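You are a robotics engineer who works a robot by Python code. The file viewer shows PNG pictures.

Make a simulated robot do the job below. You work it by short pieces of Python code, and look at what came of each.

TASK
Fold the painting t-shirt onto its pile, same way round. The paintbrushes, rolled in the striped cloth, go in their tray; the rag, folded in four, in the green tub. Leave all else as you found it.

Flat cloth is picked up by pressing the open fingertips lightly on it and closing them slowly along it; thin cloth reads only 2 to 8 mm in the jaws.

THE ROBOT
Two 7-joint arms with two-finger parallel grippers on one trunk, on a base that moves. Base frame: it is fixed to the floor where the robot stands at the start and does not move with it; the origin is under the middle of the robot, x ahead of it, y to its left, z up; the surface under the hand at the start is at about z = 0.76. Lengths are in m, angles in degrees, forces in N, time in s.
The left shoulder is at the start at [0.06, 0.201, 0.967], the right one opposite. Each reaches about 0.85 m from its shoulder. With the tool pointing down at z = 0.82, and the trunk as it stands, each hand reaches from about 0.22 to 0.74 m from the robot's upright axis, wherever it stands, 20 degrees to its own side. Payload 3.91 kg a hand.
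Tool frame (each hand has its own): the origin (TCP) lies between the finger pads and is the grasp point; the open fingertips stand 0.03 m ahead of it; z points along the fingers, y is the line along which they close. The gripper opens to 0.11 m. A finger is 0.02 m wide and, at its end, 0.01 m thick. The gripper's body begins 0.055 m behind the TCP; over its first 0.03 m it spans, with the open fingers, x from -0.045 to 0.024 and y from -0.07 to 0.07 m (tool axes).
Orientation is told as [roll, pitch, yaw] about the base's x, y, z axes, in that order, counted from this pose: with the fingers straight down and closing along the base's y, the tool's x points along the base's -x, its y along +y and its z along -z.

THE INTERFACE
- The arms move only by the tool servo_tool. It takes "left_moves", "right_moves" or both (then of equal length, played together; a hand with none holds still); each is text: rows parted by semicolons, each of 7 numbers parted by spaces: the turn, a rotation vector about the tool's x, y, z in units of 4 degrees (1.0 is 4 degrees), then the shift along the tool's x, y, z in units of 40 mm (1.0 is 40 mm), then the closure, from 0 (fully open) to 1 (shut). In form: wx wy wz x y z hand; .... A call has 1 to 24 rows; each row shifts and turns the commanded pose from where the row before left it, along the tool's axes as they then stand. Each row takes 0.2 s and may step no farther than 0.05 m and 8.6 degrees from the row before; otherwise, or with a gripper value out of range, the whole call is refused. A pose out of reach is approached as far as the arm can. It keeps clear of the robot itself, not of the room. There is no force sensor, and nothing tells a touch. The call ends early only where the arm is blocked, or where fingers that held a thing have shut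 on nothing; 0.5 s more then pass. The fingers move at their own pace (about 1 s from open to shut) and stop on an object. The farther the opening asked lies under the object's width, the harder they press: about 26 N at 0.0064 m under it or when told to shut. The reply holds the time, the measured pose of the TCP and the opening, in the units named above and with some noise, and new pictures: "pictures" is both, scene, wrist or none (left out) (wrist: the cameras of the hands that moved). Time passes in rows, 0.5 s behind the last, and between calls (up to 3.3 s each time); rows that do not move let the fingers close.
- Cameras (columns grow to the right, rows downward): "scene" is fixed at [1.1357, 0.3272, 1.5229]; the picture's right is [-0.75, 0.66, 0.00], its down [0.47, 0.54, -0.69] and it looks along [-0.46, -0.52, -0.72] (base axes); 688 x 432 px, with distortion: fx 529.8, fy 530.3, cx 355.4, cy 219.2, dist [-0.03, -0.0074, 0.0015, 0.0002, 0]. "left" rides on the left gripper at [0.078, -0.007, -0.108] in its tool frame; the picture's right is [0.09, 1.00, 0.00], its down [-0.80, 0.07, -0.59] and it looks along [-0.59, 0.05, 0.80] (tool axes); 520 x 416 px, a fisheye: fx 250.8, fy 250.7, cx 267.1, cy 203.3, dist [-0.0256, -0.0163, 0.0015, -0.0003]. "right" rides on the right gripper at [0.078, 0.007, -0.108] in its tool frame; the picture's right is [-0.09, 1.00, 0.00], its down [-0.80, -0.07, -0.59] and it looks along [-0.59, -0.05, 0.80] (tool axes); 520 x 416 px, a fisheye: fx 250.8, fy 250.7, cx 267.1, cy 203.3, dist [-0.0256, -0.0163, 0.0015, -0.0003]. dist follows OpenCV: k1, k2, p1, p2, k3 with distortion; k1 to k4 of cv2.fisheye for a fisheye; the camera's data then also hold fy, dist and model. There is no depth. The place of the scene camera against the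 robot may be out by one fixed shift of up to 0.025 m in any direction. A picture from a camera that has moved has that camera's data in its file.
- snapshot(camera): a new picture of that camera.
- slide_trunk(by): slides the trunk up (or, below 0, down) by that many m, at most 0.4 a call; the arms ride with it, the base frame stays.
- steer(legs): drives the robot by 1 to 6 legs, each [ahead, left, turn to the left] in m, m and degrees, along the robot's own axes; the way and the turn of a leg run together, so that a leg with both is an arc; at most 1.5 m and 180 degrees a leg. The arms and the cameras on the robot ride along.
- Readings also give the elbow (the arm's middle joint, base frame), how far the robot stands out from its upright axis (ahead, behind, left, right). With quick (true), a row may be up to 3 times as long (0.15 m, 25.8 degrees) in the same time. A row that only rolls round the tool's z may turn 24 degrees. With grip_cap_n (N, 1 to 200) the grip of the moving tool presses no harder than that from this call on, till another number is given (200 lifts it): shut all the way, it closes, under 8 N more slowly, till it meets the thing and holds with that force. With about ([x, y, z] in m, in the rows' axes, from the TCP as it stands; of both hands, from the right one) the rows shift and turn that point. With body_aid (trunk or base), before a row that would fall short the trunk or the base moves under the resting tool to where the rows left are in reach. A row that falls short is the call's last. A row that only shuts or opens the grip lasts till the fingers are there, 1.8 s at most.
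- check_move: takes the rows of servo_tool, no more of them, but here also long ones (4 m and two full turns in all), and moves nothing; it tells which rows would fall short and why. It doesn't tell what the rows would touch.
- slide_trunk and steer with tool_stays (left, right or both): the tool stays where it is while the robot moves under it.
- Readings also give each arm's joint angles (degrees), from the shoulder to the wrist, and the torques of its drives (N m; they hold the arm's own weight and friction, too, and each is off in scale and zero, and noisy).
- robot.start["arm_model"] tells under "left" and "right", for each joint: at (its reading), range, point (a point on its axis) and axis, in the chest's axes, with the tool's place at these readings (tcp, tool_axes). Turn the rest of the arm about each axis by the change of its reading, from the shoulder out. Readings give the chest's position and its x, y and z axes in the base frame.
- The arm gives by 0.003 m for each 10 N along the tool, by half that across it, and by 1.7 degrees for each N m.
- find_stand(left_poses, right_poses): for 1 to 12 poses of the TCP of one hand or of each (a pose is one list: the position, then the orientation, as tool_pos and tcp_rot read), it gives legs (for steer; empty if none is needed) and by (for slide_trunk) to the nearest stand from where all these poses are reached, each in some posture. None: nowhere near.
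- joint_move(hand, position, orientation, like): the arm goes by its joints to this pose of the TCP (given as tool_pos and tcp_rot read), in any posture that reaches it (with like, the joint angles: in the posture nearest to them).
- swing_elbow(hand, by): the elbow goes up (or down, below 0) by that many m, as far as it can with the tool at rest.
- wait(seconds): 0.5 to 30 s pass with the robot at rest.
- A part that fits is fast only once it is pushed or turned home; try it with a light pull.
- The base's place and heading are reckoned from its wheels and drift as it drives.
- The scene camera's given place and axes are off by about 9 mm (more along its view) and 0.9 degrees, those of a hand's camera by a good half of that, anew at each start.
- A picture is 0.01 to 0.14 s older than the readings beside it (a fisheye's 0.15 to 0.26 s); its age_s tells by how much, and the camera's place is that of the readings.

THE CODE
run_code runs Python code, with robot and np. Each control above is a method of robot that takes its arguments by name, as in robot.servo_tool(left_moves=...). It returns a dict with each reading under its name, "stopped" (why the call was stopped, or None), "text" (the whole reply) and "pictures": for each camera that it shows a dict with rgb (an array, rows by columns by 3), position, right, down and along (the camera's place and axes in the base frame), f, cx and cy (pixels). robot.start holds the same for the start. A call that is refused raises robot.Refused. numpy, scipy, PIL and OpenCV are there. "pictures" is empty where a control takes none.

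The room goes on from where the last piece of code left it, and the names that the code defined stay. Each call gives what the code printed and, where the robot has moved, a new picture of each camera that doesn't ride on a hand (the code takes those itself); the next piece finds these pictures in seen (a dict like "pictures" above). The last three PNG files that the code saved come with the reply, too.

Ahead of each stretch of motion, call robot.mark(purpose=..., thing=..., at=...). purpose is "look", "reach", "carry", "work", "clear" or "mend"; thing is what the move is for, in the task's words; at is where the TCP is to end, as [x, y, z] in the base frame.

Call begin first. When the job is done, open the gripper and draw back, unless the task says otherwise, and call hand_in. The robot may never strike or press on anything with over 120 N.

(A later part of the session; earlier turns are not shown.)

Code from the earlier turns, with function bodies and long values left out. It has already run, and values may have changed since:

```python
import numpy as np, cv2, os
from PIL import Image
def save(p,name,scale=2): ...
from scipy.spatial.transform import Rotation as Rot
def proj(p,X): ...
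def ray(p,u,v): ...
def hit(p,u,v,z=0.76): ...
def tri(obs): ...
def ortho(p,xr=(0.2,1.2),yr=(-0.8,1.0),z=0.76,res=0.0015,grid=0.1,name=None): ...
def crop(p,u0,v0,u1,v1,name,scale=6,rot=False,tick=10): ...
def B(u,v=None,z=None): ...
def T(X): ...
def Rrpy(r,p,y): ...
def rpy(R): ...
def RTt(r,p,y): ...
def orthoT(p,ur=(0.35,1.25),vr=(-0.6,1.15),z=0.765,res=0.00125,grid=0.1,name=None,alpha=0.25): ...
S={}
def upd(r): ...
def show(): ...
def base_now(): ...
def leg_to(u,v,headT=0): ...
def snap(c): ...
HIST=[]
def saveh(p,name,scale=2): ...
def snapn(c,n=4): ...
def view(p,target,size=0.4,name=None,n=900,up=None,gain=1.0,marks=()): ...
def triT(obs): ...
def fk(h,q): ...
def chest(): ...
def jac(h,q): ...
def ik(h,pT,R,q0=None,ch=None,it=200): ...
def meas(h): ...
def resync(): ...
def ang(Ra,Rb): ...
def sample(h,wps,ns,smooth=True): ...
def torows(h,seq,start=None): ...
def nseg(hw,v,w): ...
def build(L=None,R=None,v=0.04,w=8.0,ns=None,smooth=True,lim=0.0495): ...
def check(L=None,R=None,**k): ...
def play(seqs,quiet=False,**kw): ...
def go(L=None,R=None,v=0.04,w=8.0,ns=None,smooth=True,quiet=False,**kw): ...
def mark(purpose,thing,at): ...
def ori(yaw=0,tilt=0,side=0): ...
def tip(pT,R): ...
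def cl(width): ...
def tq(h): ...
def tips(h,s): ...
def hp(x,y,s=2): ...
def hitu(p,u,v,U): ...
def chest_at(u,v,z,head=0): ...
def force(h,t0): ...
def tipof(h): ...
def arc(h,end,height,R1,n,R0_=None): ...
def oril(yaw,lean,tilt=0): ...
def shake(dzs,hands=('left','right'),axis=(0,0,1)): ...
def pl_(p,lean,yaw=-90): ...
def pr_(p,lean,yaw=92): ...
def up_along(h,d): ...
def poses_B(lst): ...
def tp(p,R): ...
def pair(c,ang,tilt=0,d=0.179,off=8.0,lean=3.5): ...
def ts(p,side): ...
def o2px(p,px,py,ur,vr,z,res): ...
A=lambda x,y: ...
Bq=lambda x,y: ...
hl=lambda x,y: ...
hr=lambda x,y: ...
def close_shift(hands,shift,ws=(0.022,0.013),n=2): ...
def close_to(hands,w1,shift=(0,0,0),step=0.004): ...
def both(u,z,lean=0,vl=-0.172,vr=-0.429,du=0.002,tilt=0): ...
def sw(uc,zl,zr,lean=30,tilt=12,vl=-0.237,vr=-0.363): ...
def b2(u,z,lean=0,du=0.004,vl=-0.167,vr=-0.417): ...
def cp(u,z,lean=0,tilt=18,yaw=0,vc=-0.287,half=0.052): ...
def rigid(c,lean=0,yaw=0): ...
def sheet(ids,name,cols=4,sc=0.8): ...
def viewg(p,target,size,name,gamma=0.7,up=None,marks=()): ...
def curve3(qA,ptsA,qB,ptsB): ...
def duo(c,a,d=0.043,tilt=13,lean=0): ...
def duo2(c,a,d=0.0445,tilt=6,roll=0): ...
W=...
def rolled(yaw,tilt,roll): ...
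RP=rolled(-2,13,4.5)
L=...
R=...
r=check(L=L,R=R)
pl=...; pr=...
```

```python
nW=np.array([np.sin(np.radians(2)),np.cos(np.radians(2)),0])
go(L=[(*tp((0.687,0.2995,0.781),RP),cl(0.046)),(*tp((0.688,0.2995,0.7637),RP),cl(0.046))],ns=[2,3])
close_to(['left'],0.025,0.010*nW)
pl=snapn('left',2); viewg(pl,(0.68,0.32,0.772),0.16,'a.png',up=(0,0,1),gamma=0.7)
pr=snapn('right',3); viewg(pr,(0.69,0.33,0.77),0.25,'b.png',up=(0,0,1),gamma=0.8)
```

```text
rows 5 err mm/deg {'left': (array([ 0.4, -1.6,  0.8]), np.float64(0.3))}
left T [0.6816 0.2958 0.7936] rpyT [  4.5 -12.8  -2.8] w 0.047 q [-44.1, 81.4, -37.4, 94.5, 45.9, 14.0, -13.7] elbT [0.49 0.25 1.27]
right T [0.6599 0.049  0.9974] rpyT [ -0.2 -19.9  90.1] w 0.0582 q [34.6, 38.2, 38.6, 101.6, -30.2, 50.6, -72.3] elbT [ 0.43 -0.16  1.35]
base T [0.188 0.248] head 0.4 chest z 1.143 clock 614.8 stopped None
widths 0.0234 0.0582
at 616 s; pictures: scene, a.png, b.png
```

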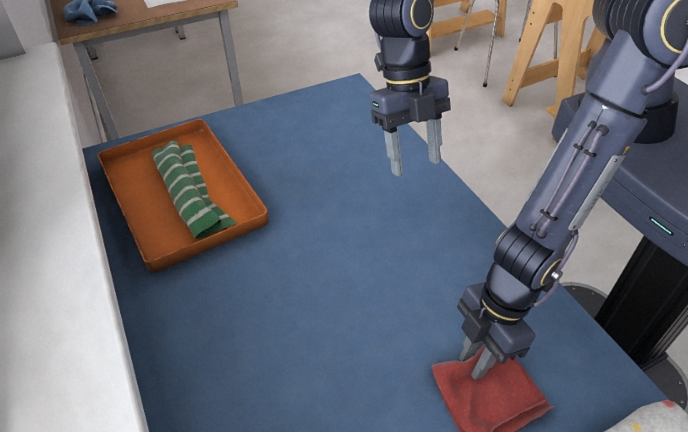

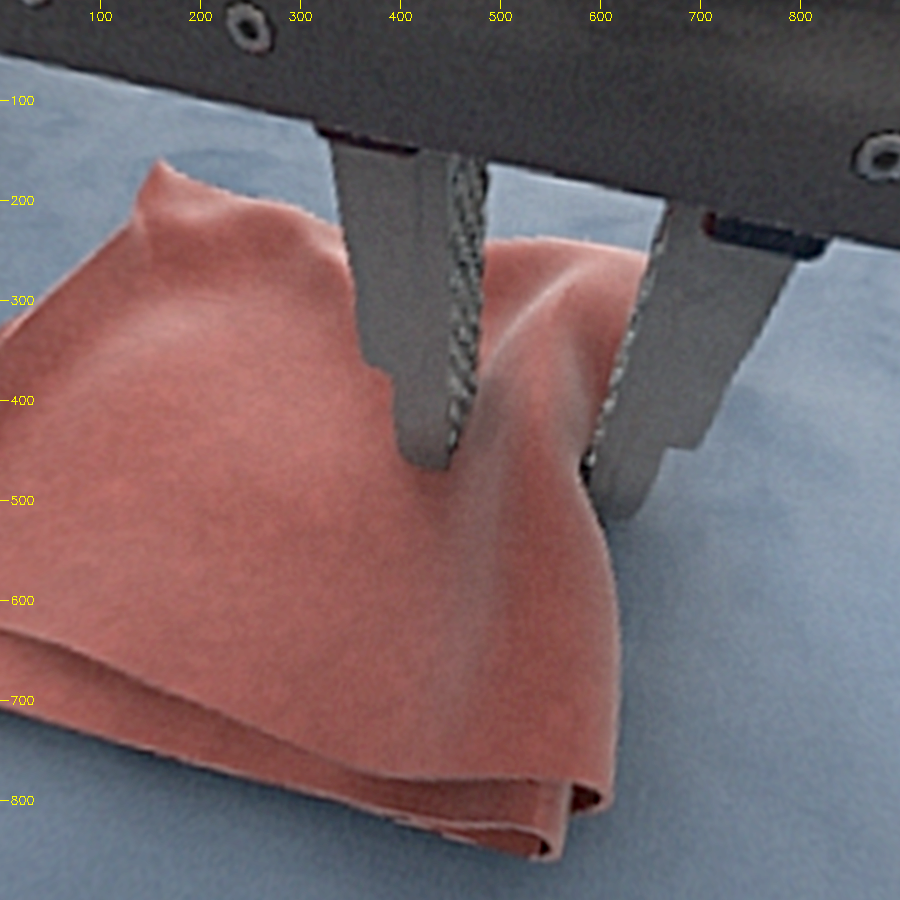

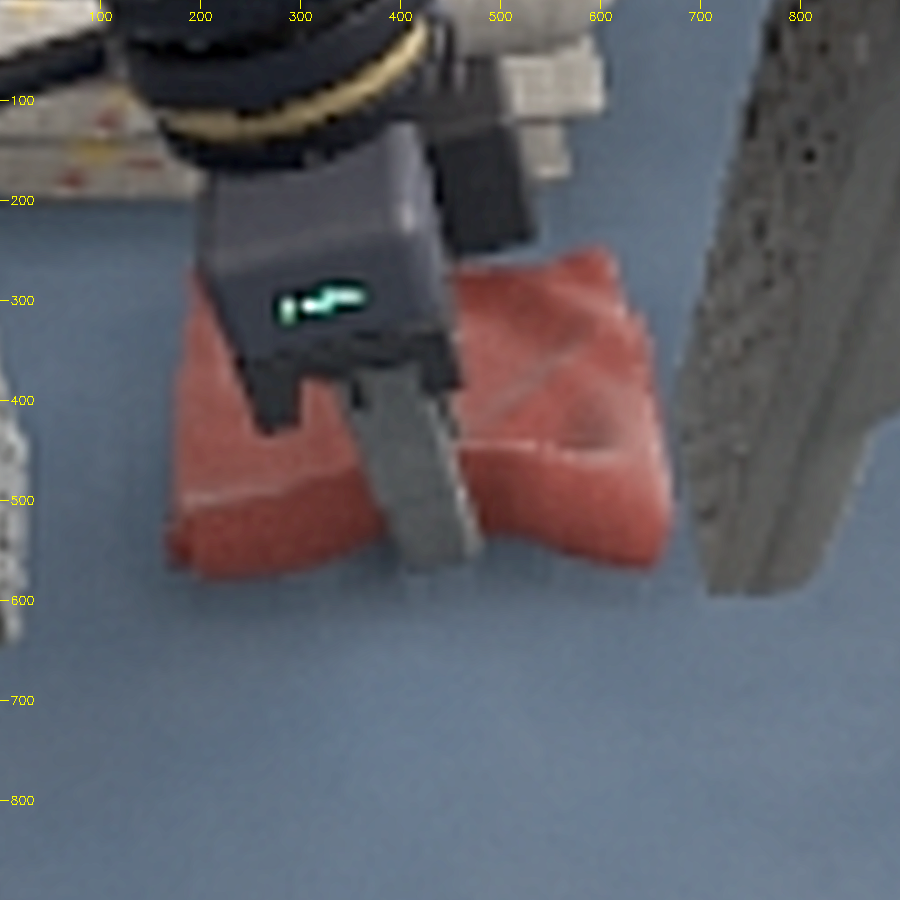

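```python
close_shift(['left'],0.006*nW,ws=(0.019,0.014))
cP=tipof('left'); print(cP)
if S['left_width']>0.003:
    mark('carry','rag',cP+[0,0.02,0.07])
    go(L=[(*tp(cP+0.012*nW+[0,0,0.045],rolled(-2,13,3)),None)],ns=[5])
pl=snapn('left',2); saveh(pl,'l.png')
pr=snapn('right',3); viewg(pr,(0.69,0.33,0.78),0.25,'b.png',up=(0,0,1),gamma=0.8)
ps=snapn('scene',4); viewg(ps,(0.68,0.34,0.78),0.25,'c.png',up=(0,0,1),gamma=0.8)
```

```text
widths 0.0054 0.0582
[0.68855839 0.31549025 0.764     ]
rows 5 err mm/deg {'left': (array([ 0.8, -2. , -0.2]), np.float64(0.1))}
left T [0.6829 0.3242 0.838 ] rpyT [  3.1 -13.   -2.6] w 0.0045 q [-42.1, 72.2, -37.8, 100.2, 42.8, 14.5, -17.4] elbT [0.49 0.28 1.31]
right T [0.6601 0.0493 0.9974] rpyT [ -0.2 -19.9  90.1] w 0.0582 q [34.6, 38.2, 38.6, 101.6, -30.2, 50.6, -72.3] elbT [ 0.43 -0.16  1.35]
base T [0.188 0.248] head 0.4 chest z 1.143 clock 619.5 stopped None
at 620 s; pictures: scene, l.png, b.png, c.png
```

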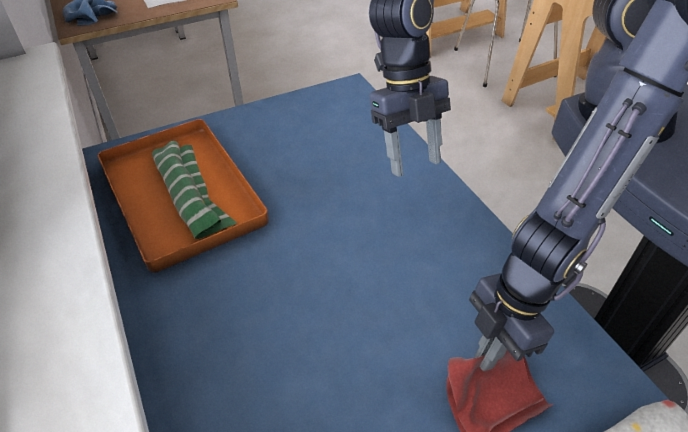

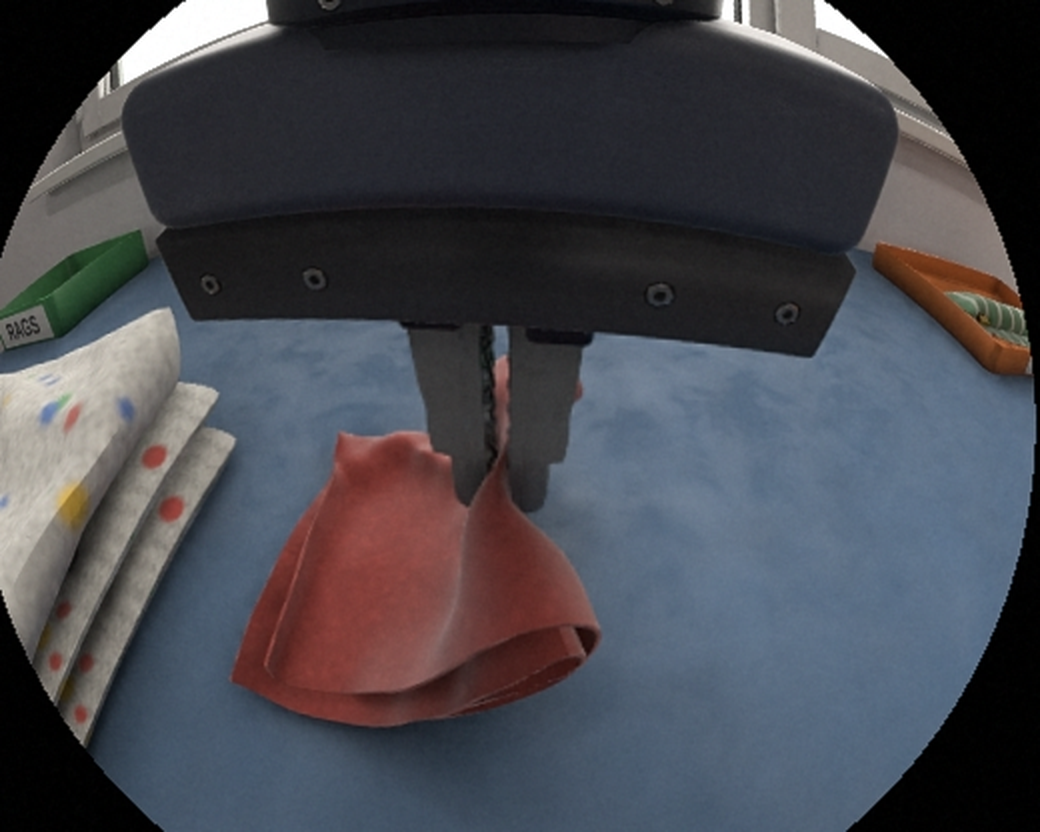

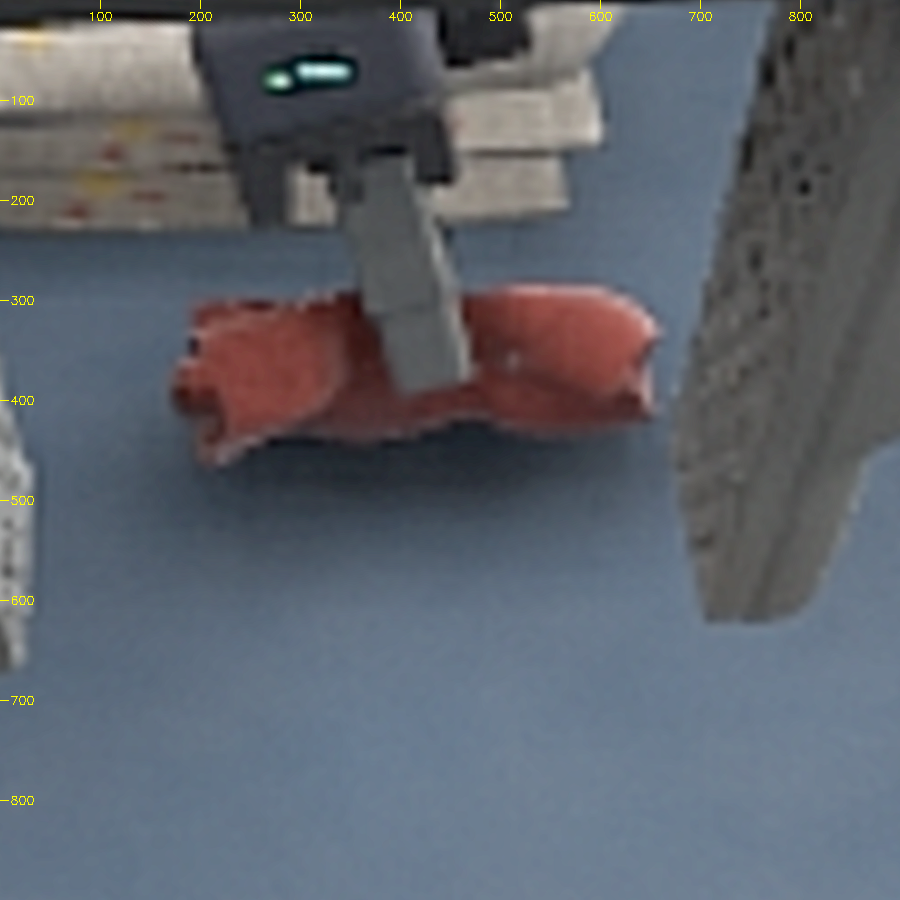

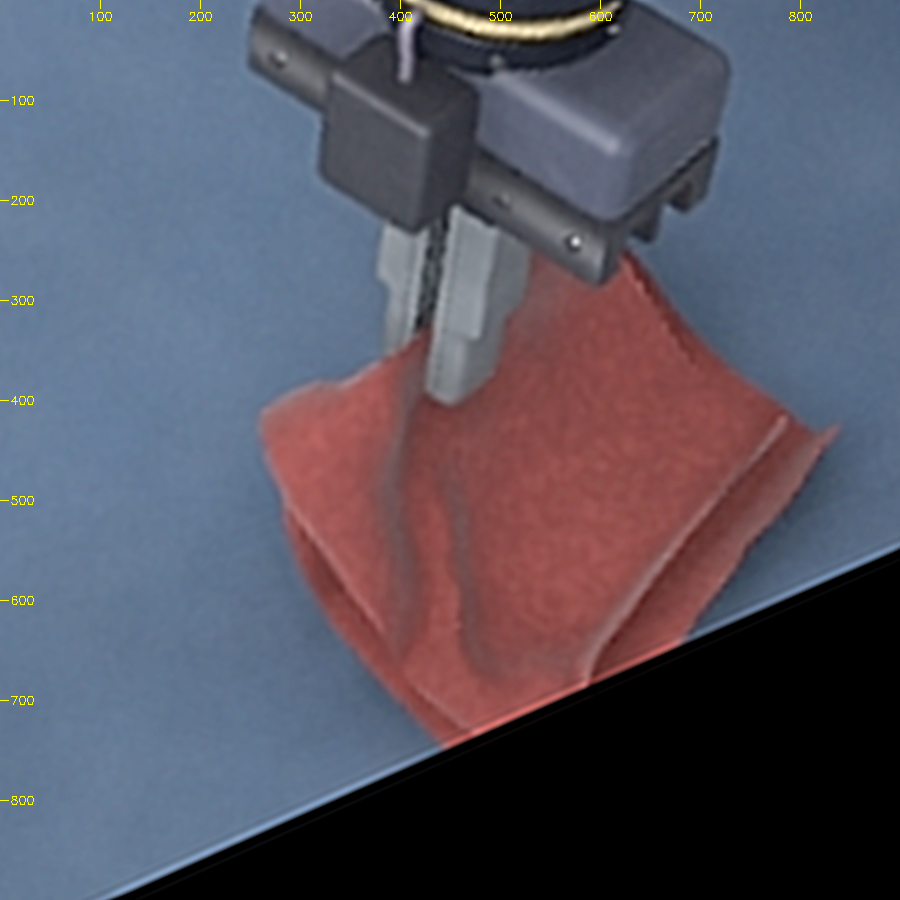

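```python
RC=rolled(0,13,0)
L=[(*tp((0.692,0.35,0.865),rolled(-2,13,2)),None),(*tp((0.73,0.375,0.935),rolled(-1,13,1)),None),(*tp((0.85,0.44,0.99),RC),None)]
r=check(L=L); print(r['text'][:200])
mark('carry','rag',(1.0,0.912,1.02))
go(L=L,ns=[4,4,7])
pl=snap('left'); saveh(pl,'l.png')
pr=snapn('right',2); viewg(pr,(0.85,0.44,0.94),0.25,'b.png',up=(0,0,1),gamma=0.8)
```

```text
rows [2, 3, 4] | every row is in reach
every row is in reach
rows 15 err mm/deg {'left': (array([-0.3, -0.8, -0.2]), np.float64(0.3))}
left T [0.8429 0.4392 1.019 ] rpyT [ -0.1 -13.2   0.2] w 0.0045 q [-29.2, 62.7, -54.6, 65.7, 33.0, 54.7, -16.8] elbT [0.52 0.37 1.34]
right T [0.6598 0.0494 0.9976] rpyT [ -0.2 -19.9  90.1] w 0.0582 q [34.7, 38.2, 38.6, 101.7, -30.3, 50.5, -72.3] elbT [ 0.43 -0.16  1.35]
base T [0.188 0.248] head 0.4 chest z 1.1436 clock 623.2 stopped None
at 625 s; pictures: scene, l.png, b.png
```

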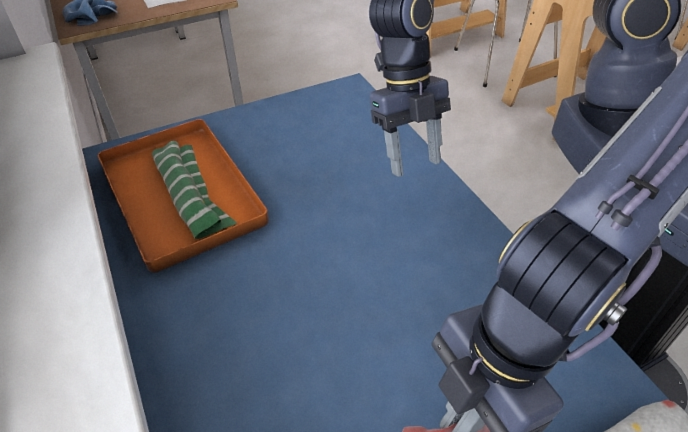

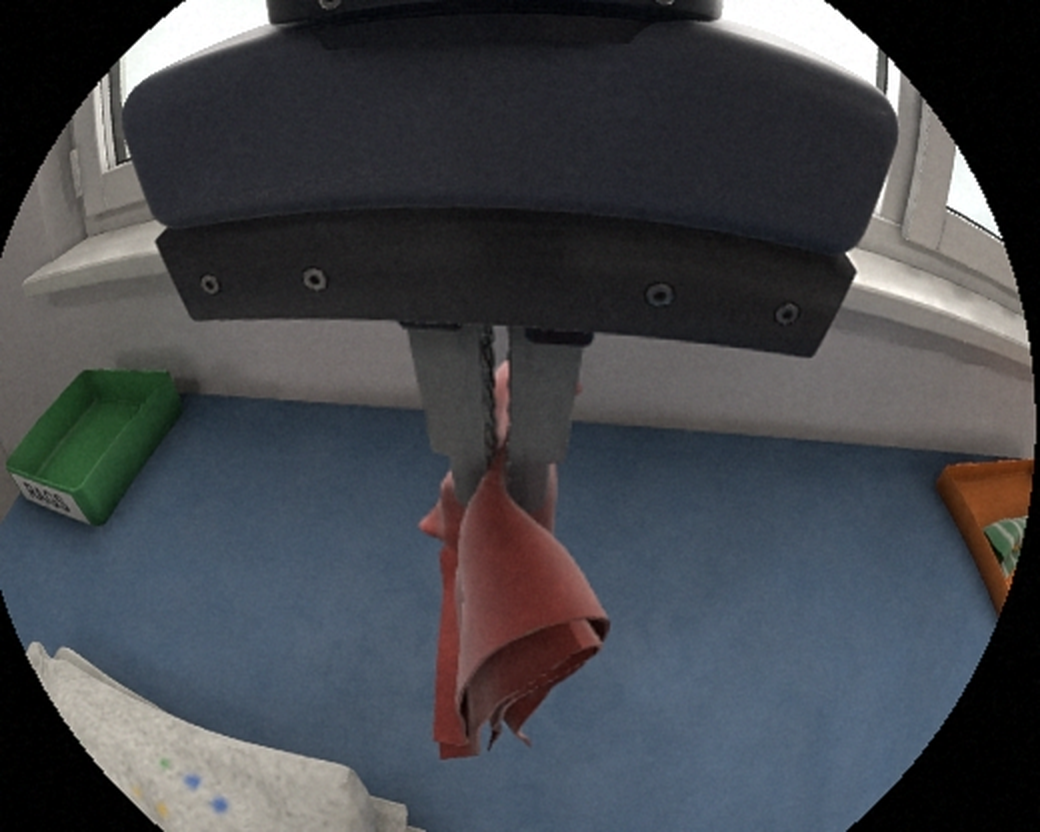

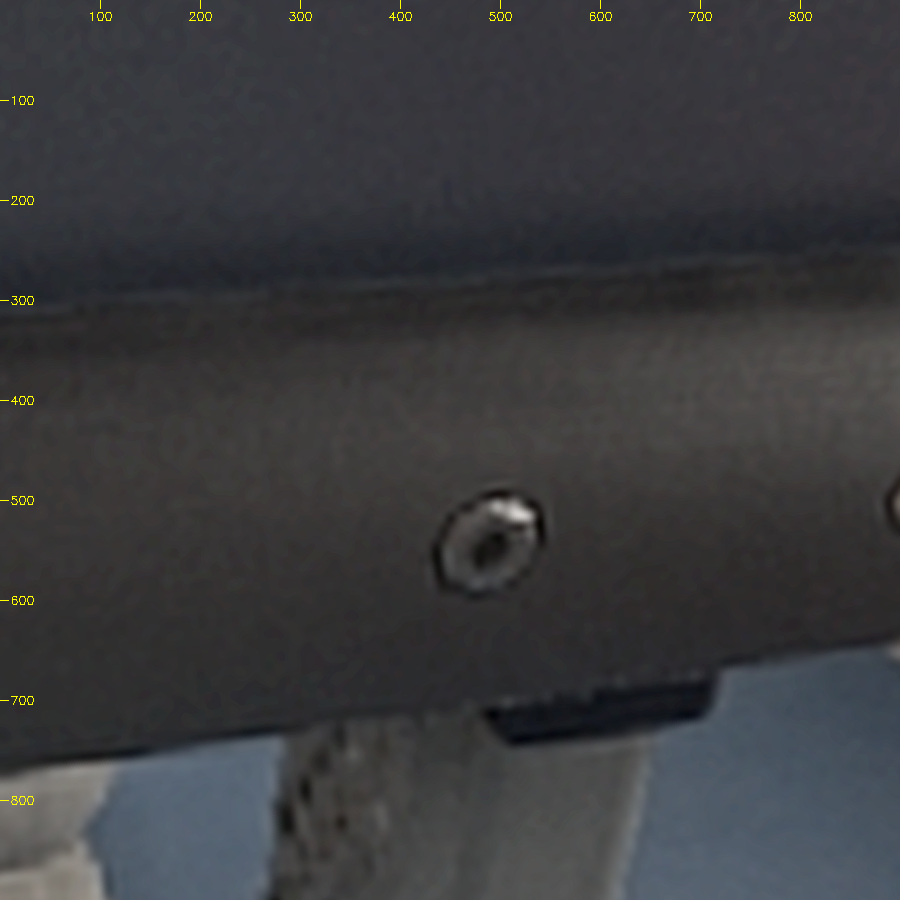

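```python
upd(robot.steer(legs=[leg_to(0.335,0.72,0)])); resync(); show()
pl=snapn('left',3); pr=snapn('right',3); saveh(pl,'l.png'); saveh(pr,'r.png')
a=orthoT(pl,(0.88,1.18),(0.82,1.14),z=0.821,res=0.0004,grid=0.02,name='a.png',alpha=0.2)
```

```text
left T [0.9932 0.9113 1.019 ] rpyT [  0.  -13.1   0.2] w 0.0045 q [-29.2, 62.7, -54.7, 65.5, 33.0, 54.8, -16.6] elbT [0.66 0.84 1.34]
right T [0.8093 0.5218 0.9974] rpyT [ -0.2 -19.9  90. ] w 0.0582 q [34.7, 38.2, 38.6, 101.7, -30.3, 50.5, -72.3] elbT [0.57 0.32 1.35]
base T [0.341 0.72 ] head 0.0 chest z 1.1436 clock 627.9 stopped None
at 629 s; pictures: scene, l.png, r.png, a.png
```

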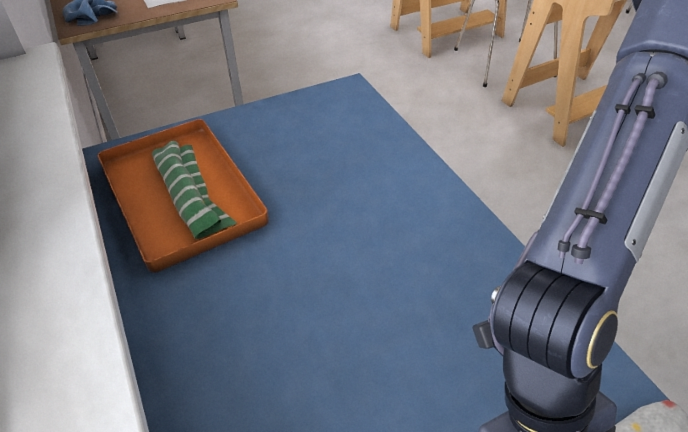

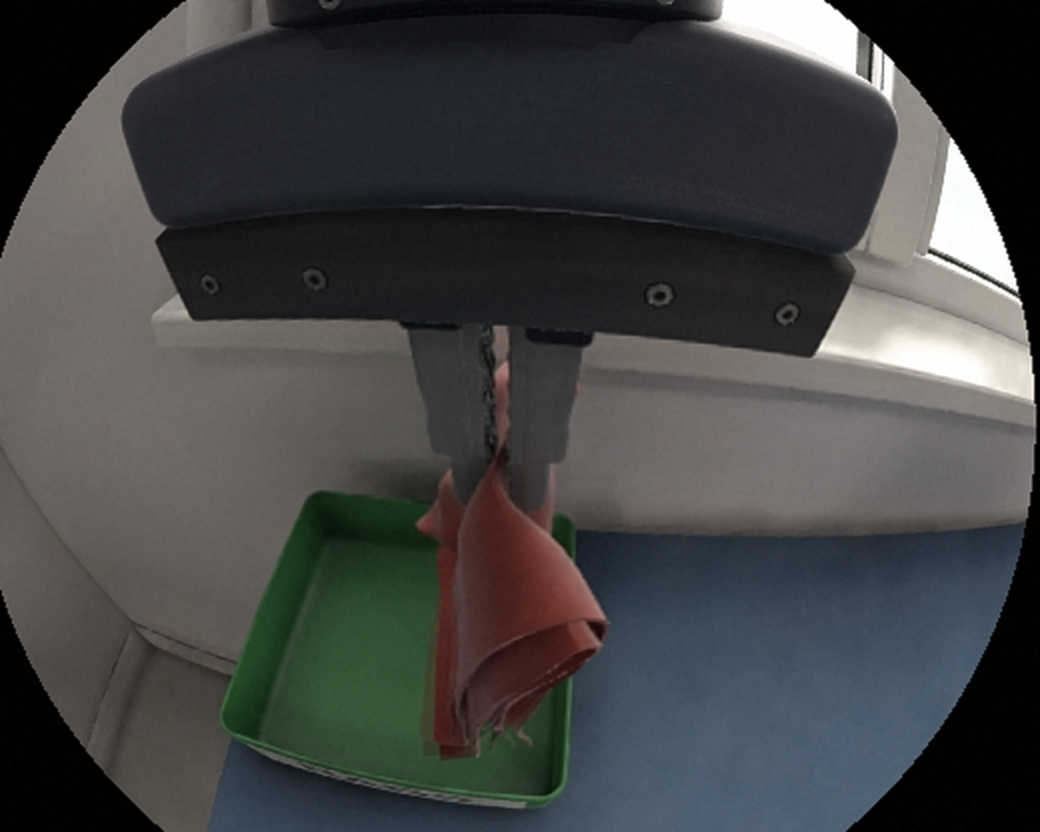

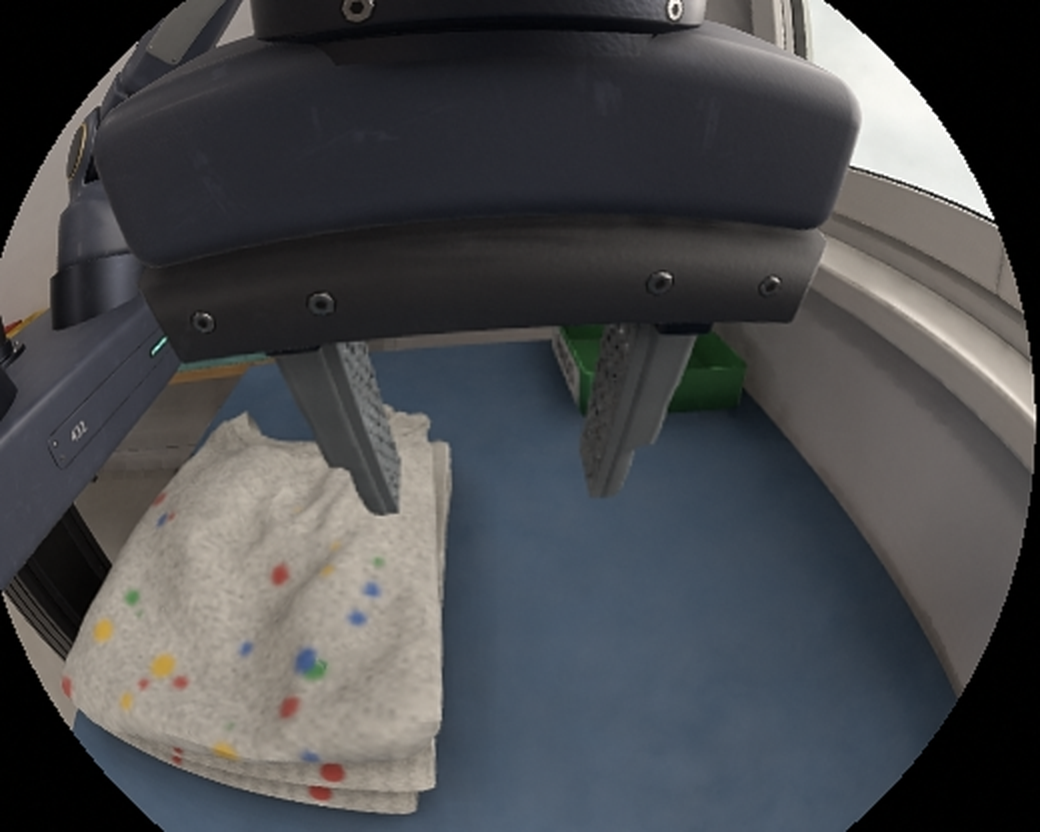

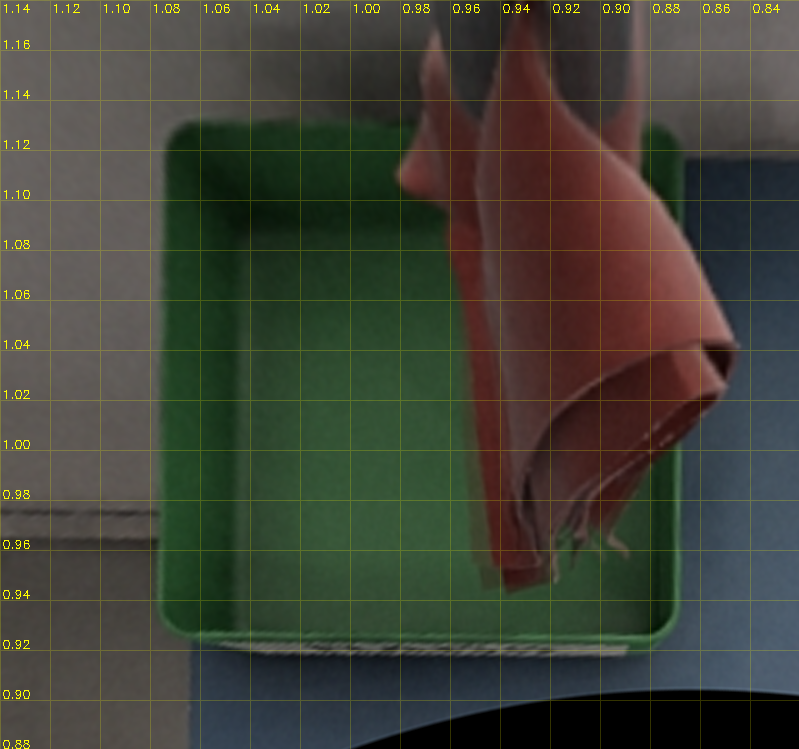

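```python
way=[((1.026,0.998,0.955),0),((1.028,1.008,0.905),2),((1.028,1.028,0.876),4),((1.028,1.018,0.857),6),((1.028,0.988,0.832),10),((1.028,0.958,0.803),13),((1.028,0.940,0.782),15)]
L=[(*tp(p_,rolled(0,13,ro)),None) for p_,ro in way]
r=check(L=L); print(r['text'][:300])
if 'every row' in r['text']:
    mark('carry','rag',L[-1][0])
    go(L=L,ns=[4,3,3,2,3,3,3])
    pl=snapn('left',3); saveh(pl,'l.png')
    a=orthoT(pl,(0.88,1.18),(0.82,1.14),z=0.768,res=0.0004,grid=0.02,name='a.png',alpha=0.2)
```

```text
rows [3, 2, 1, 1, 2, 2, 1] | every row is in reach
every row is in reach
rows 21 err mm/deg {'left': (array([ 0.3,  0.5, -0.8]), np.float64(0.3))}
left T [1.0216 0.9329 0.8094] rpyT [ 15.1 -12.5  -3.2] w 0.0045 q [-19.8, 91.8, -57.8, 50.1, 32.6, 41.7, -7.1] elbT [0.72 0.81 1.17]
right T [0.8092 0.5215 0.9974] rpyT [ -0.2 -19.9  90. ] w 0.0582 q [34.7, 38.1, 38.6, 101.7, -30.3, 50.5, -72.3] elbT [0.57 0.32 1.35]
base T [0.341 0.72 ] head 0.0 chest z 1.1435 clock 634.0 stopped None
at 634 s; pictures: scene, l.png, a.png
```

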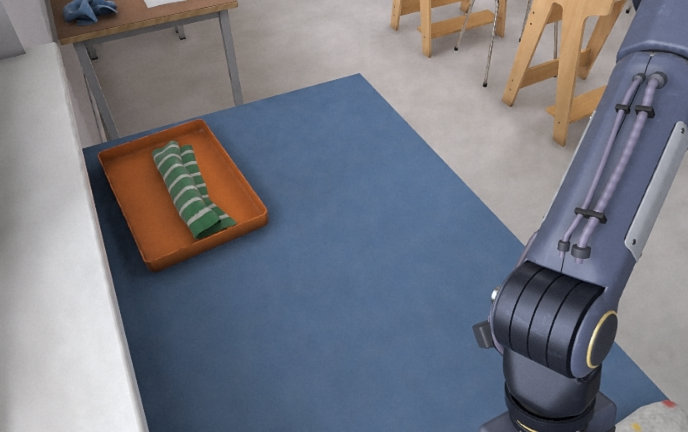

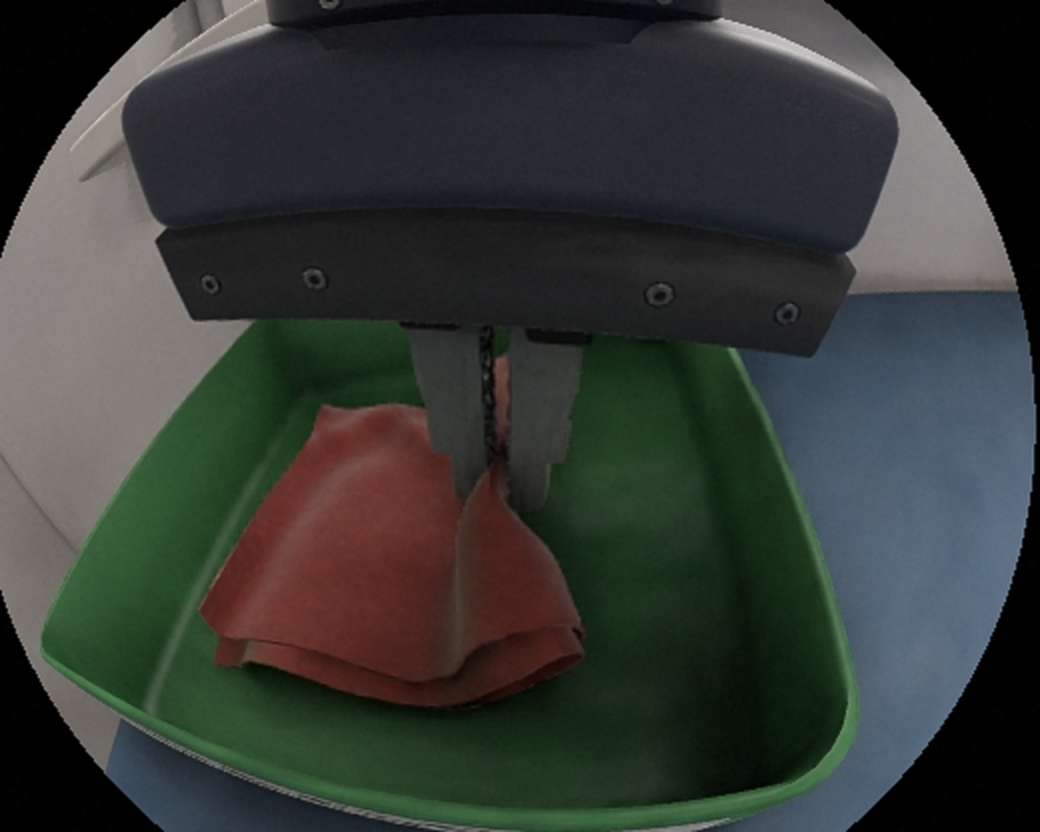

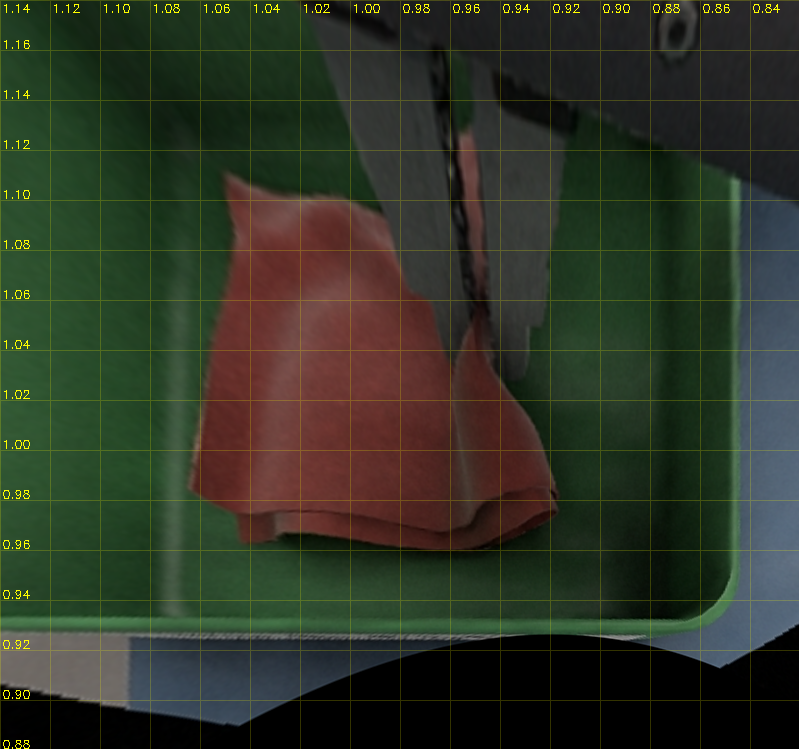

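```python
R15=rolled(0,13,13)
go(L=[(*tp((1.028,0.933,0.778),R15),None)],ns=[2],quiet=True)
mark('clear','rag',(0.97,0.94,0.93))
L=[(*tp((1.028,0.931,0.780),R15),cl(0.036)),(*tp((1.022,0.926,0.81),rolled(0,13,9)),cl(0.036)),(*tp((0.985,0.945,0.90),rolled(0,13,0)),cl(0.06))]
go(L=L,ns=[3,3,4],smooth=False)
pl=snapn('left',5); saveh(pl,'l.png')
a=orthoT(pl,(0.88,1.18),(0.82,1.14),z=0.768,res=0.0004,grid=0.02,name='a.png',alpha=0.2)
viewg(pl,(1.025,0.975,0.77),0.22,'b.png',gamma=0.7)
```

```text
rows 10 err mm/deg {'left': (array([ 0.4,  0.8, -0.3]), np.float64(0.2))}
left T [0.9787 0.9458 0.9289] rpyT [ -0.1 -13.   -0.2] w 0.0595 q [-22.2, 66.6, -49.2, 71.4, 36.5, 42.9, -24.8] elbT [0.69 0.86 1.31]
right T [0.8095 0.5216 0.9974] rpyT [ -0.2 -19.9  90. ] w 0.0582 q [34.7, 38.1, 38.6, 101.7, -30.2, 50.6, -72.3] elbT [0.57 0.32 1.35]
base T [0.341 0.72 ] head 0.0 chest z 1.143 clock 638.3 stopped None
at 638 s; pictures: scene, l.png, a.png, b.png
```

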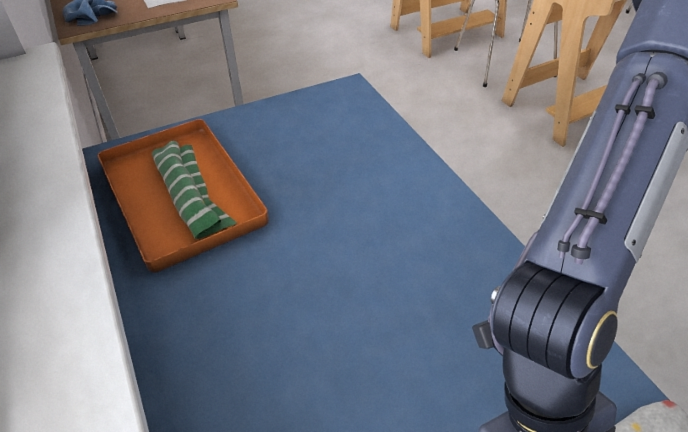

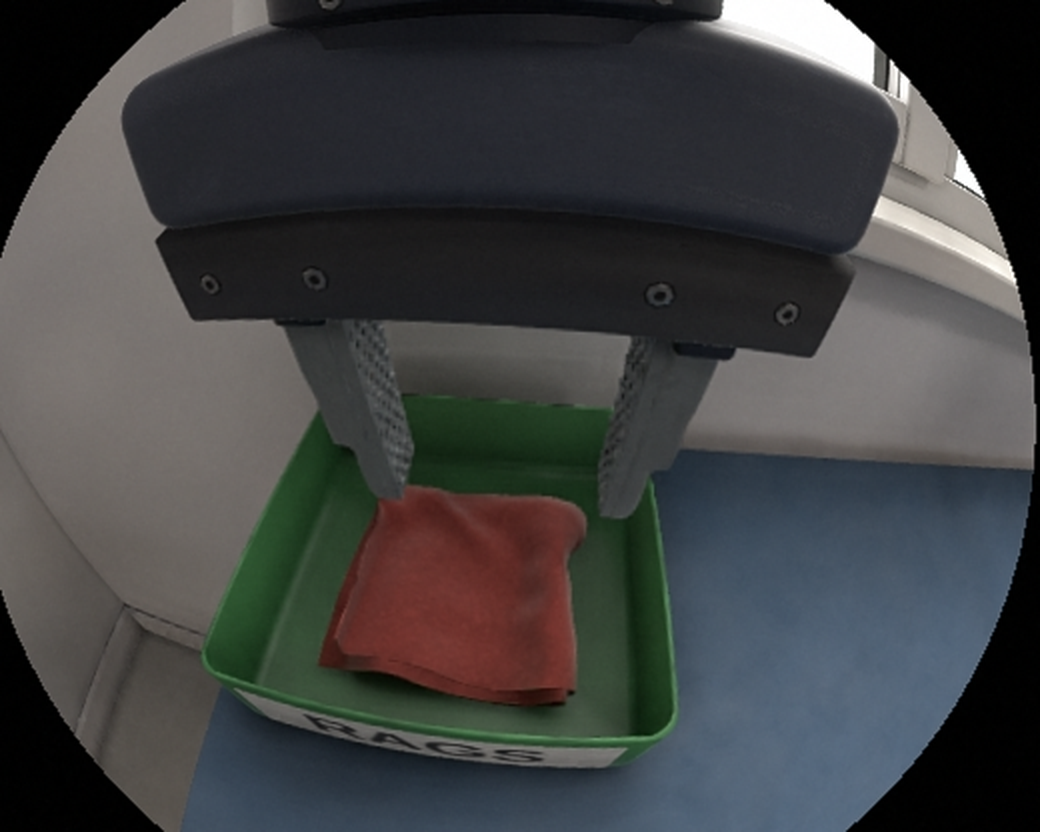

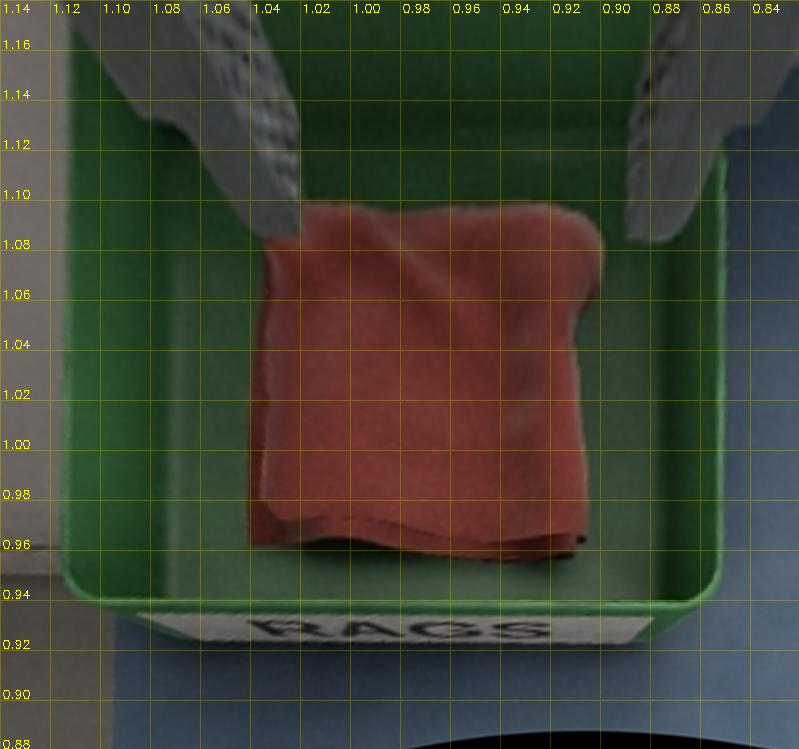

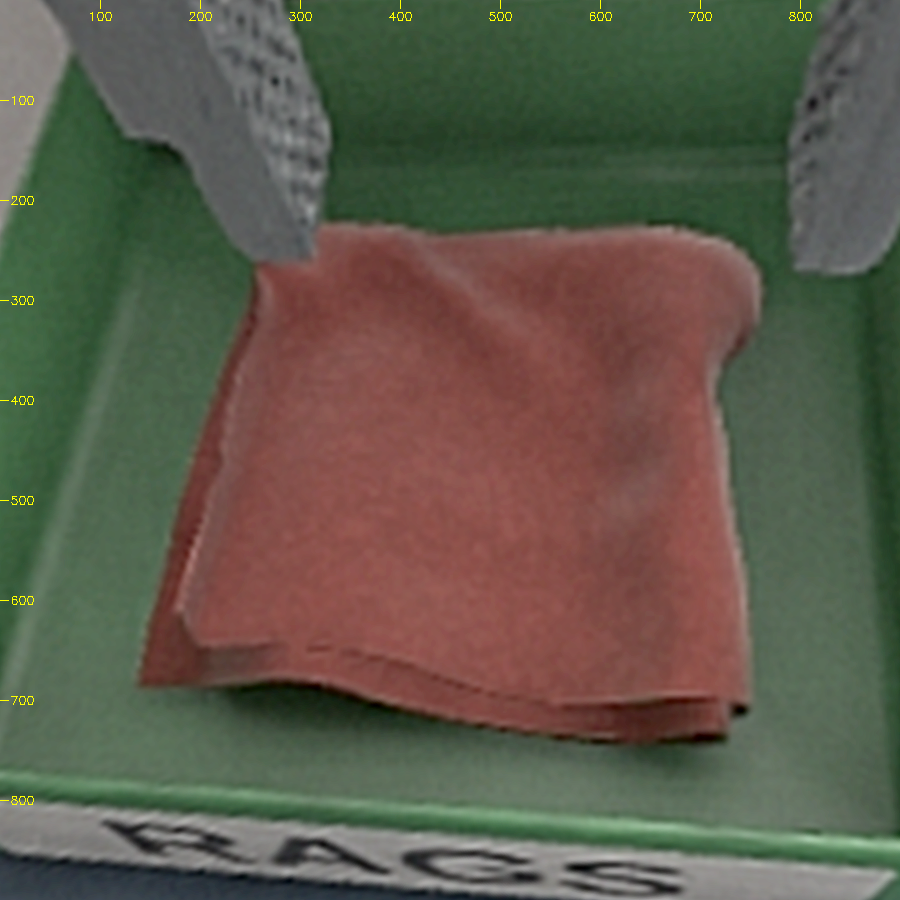

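```python
pl=snapn('left',12); TUB1=pl
q=view(pl,(0.965,0.995,0.77),0.12); im=q['rgb'].astype(float); im=(255*np.clip(im/140,0,1)**0.7).astype(np.uint8); Image.fromarray(im).save('a.png')
# the last picture while still held
held=[p for c,p in HIST if c=='left'][-3:]
for i,(c,p) in list(enumerate(HIST))[-8:]: print(i,c,T(p['position']).round(3))
```

```text
362 scene [1.021 0.596 1.523]
363 left [0.743 0.432 1.107]
364 right [ 0.653 -0.061  1.073]
365 left [0.893 0.904 1.107]
366 right [0.802 0.411 1.073]
367 left [0.922 0.904 0.893]
368 left [0.879 0.939 1.017]
369 left [0.879 0.939 1.017]
at 638 s; pictures: a.png
```

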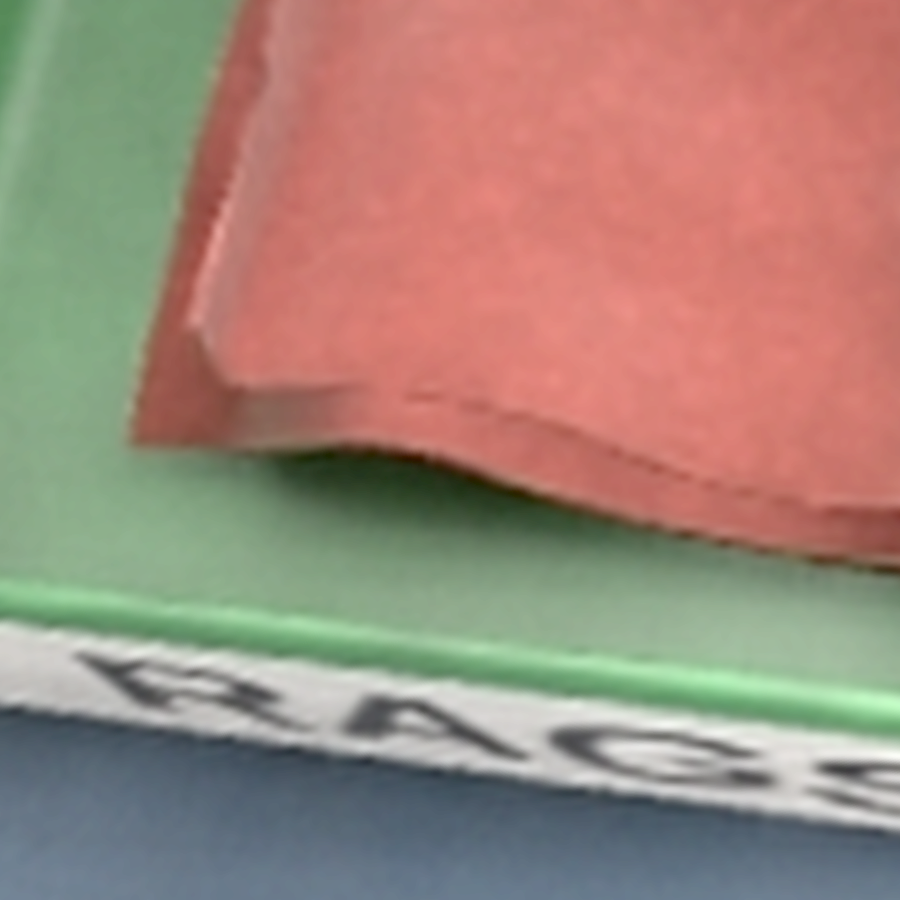

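```python
def bright(q,name,top=140,g=0.7):
    im=q['rgb'].astype(np.float32); im=(255*np.clip(im/top,0,1)**g).astype(np.uint8); bl=cv2.GaussianBlur(im,(0,0),8); Image.fromarray(cv2.addWeighted(im,1.7,bl,-0.7,0)).save(name)
bright(view(HIST[367][1],(0.965,1.01,0.772),0.11),'a.png')
bright(view(HIST[363][1],(0.79,0.44,0.90),0.09,up=(1,0,1)),'b.png',170)
bright(view(TUB1,(0.962,0.94,0.77),0.11),'c.png')
```

```text
at 638 s; pictures: a.png, b.png, c.png
```

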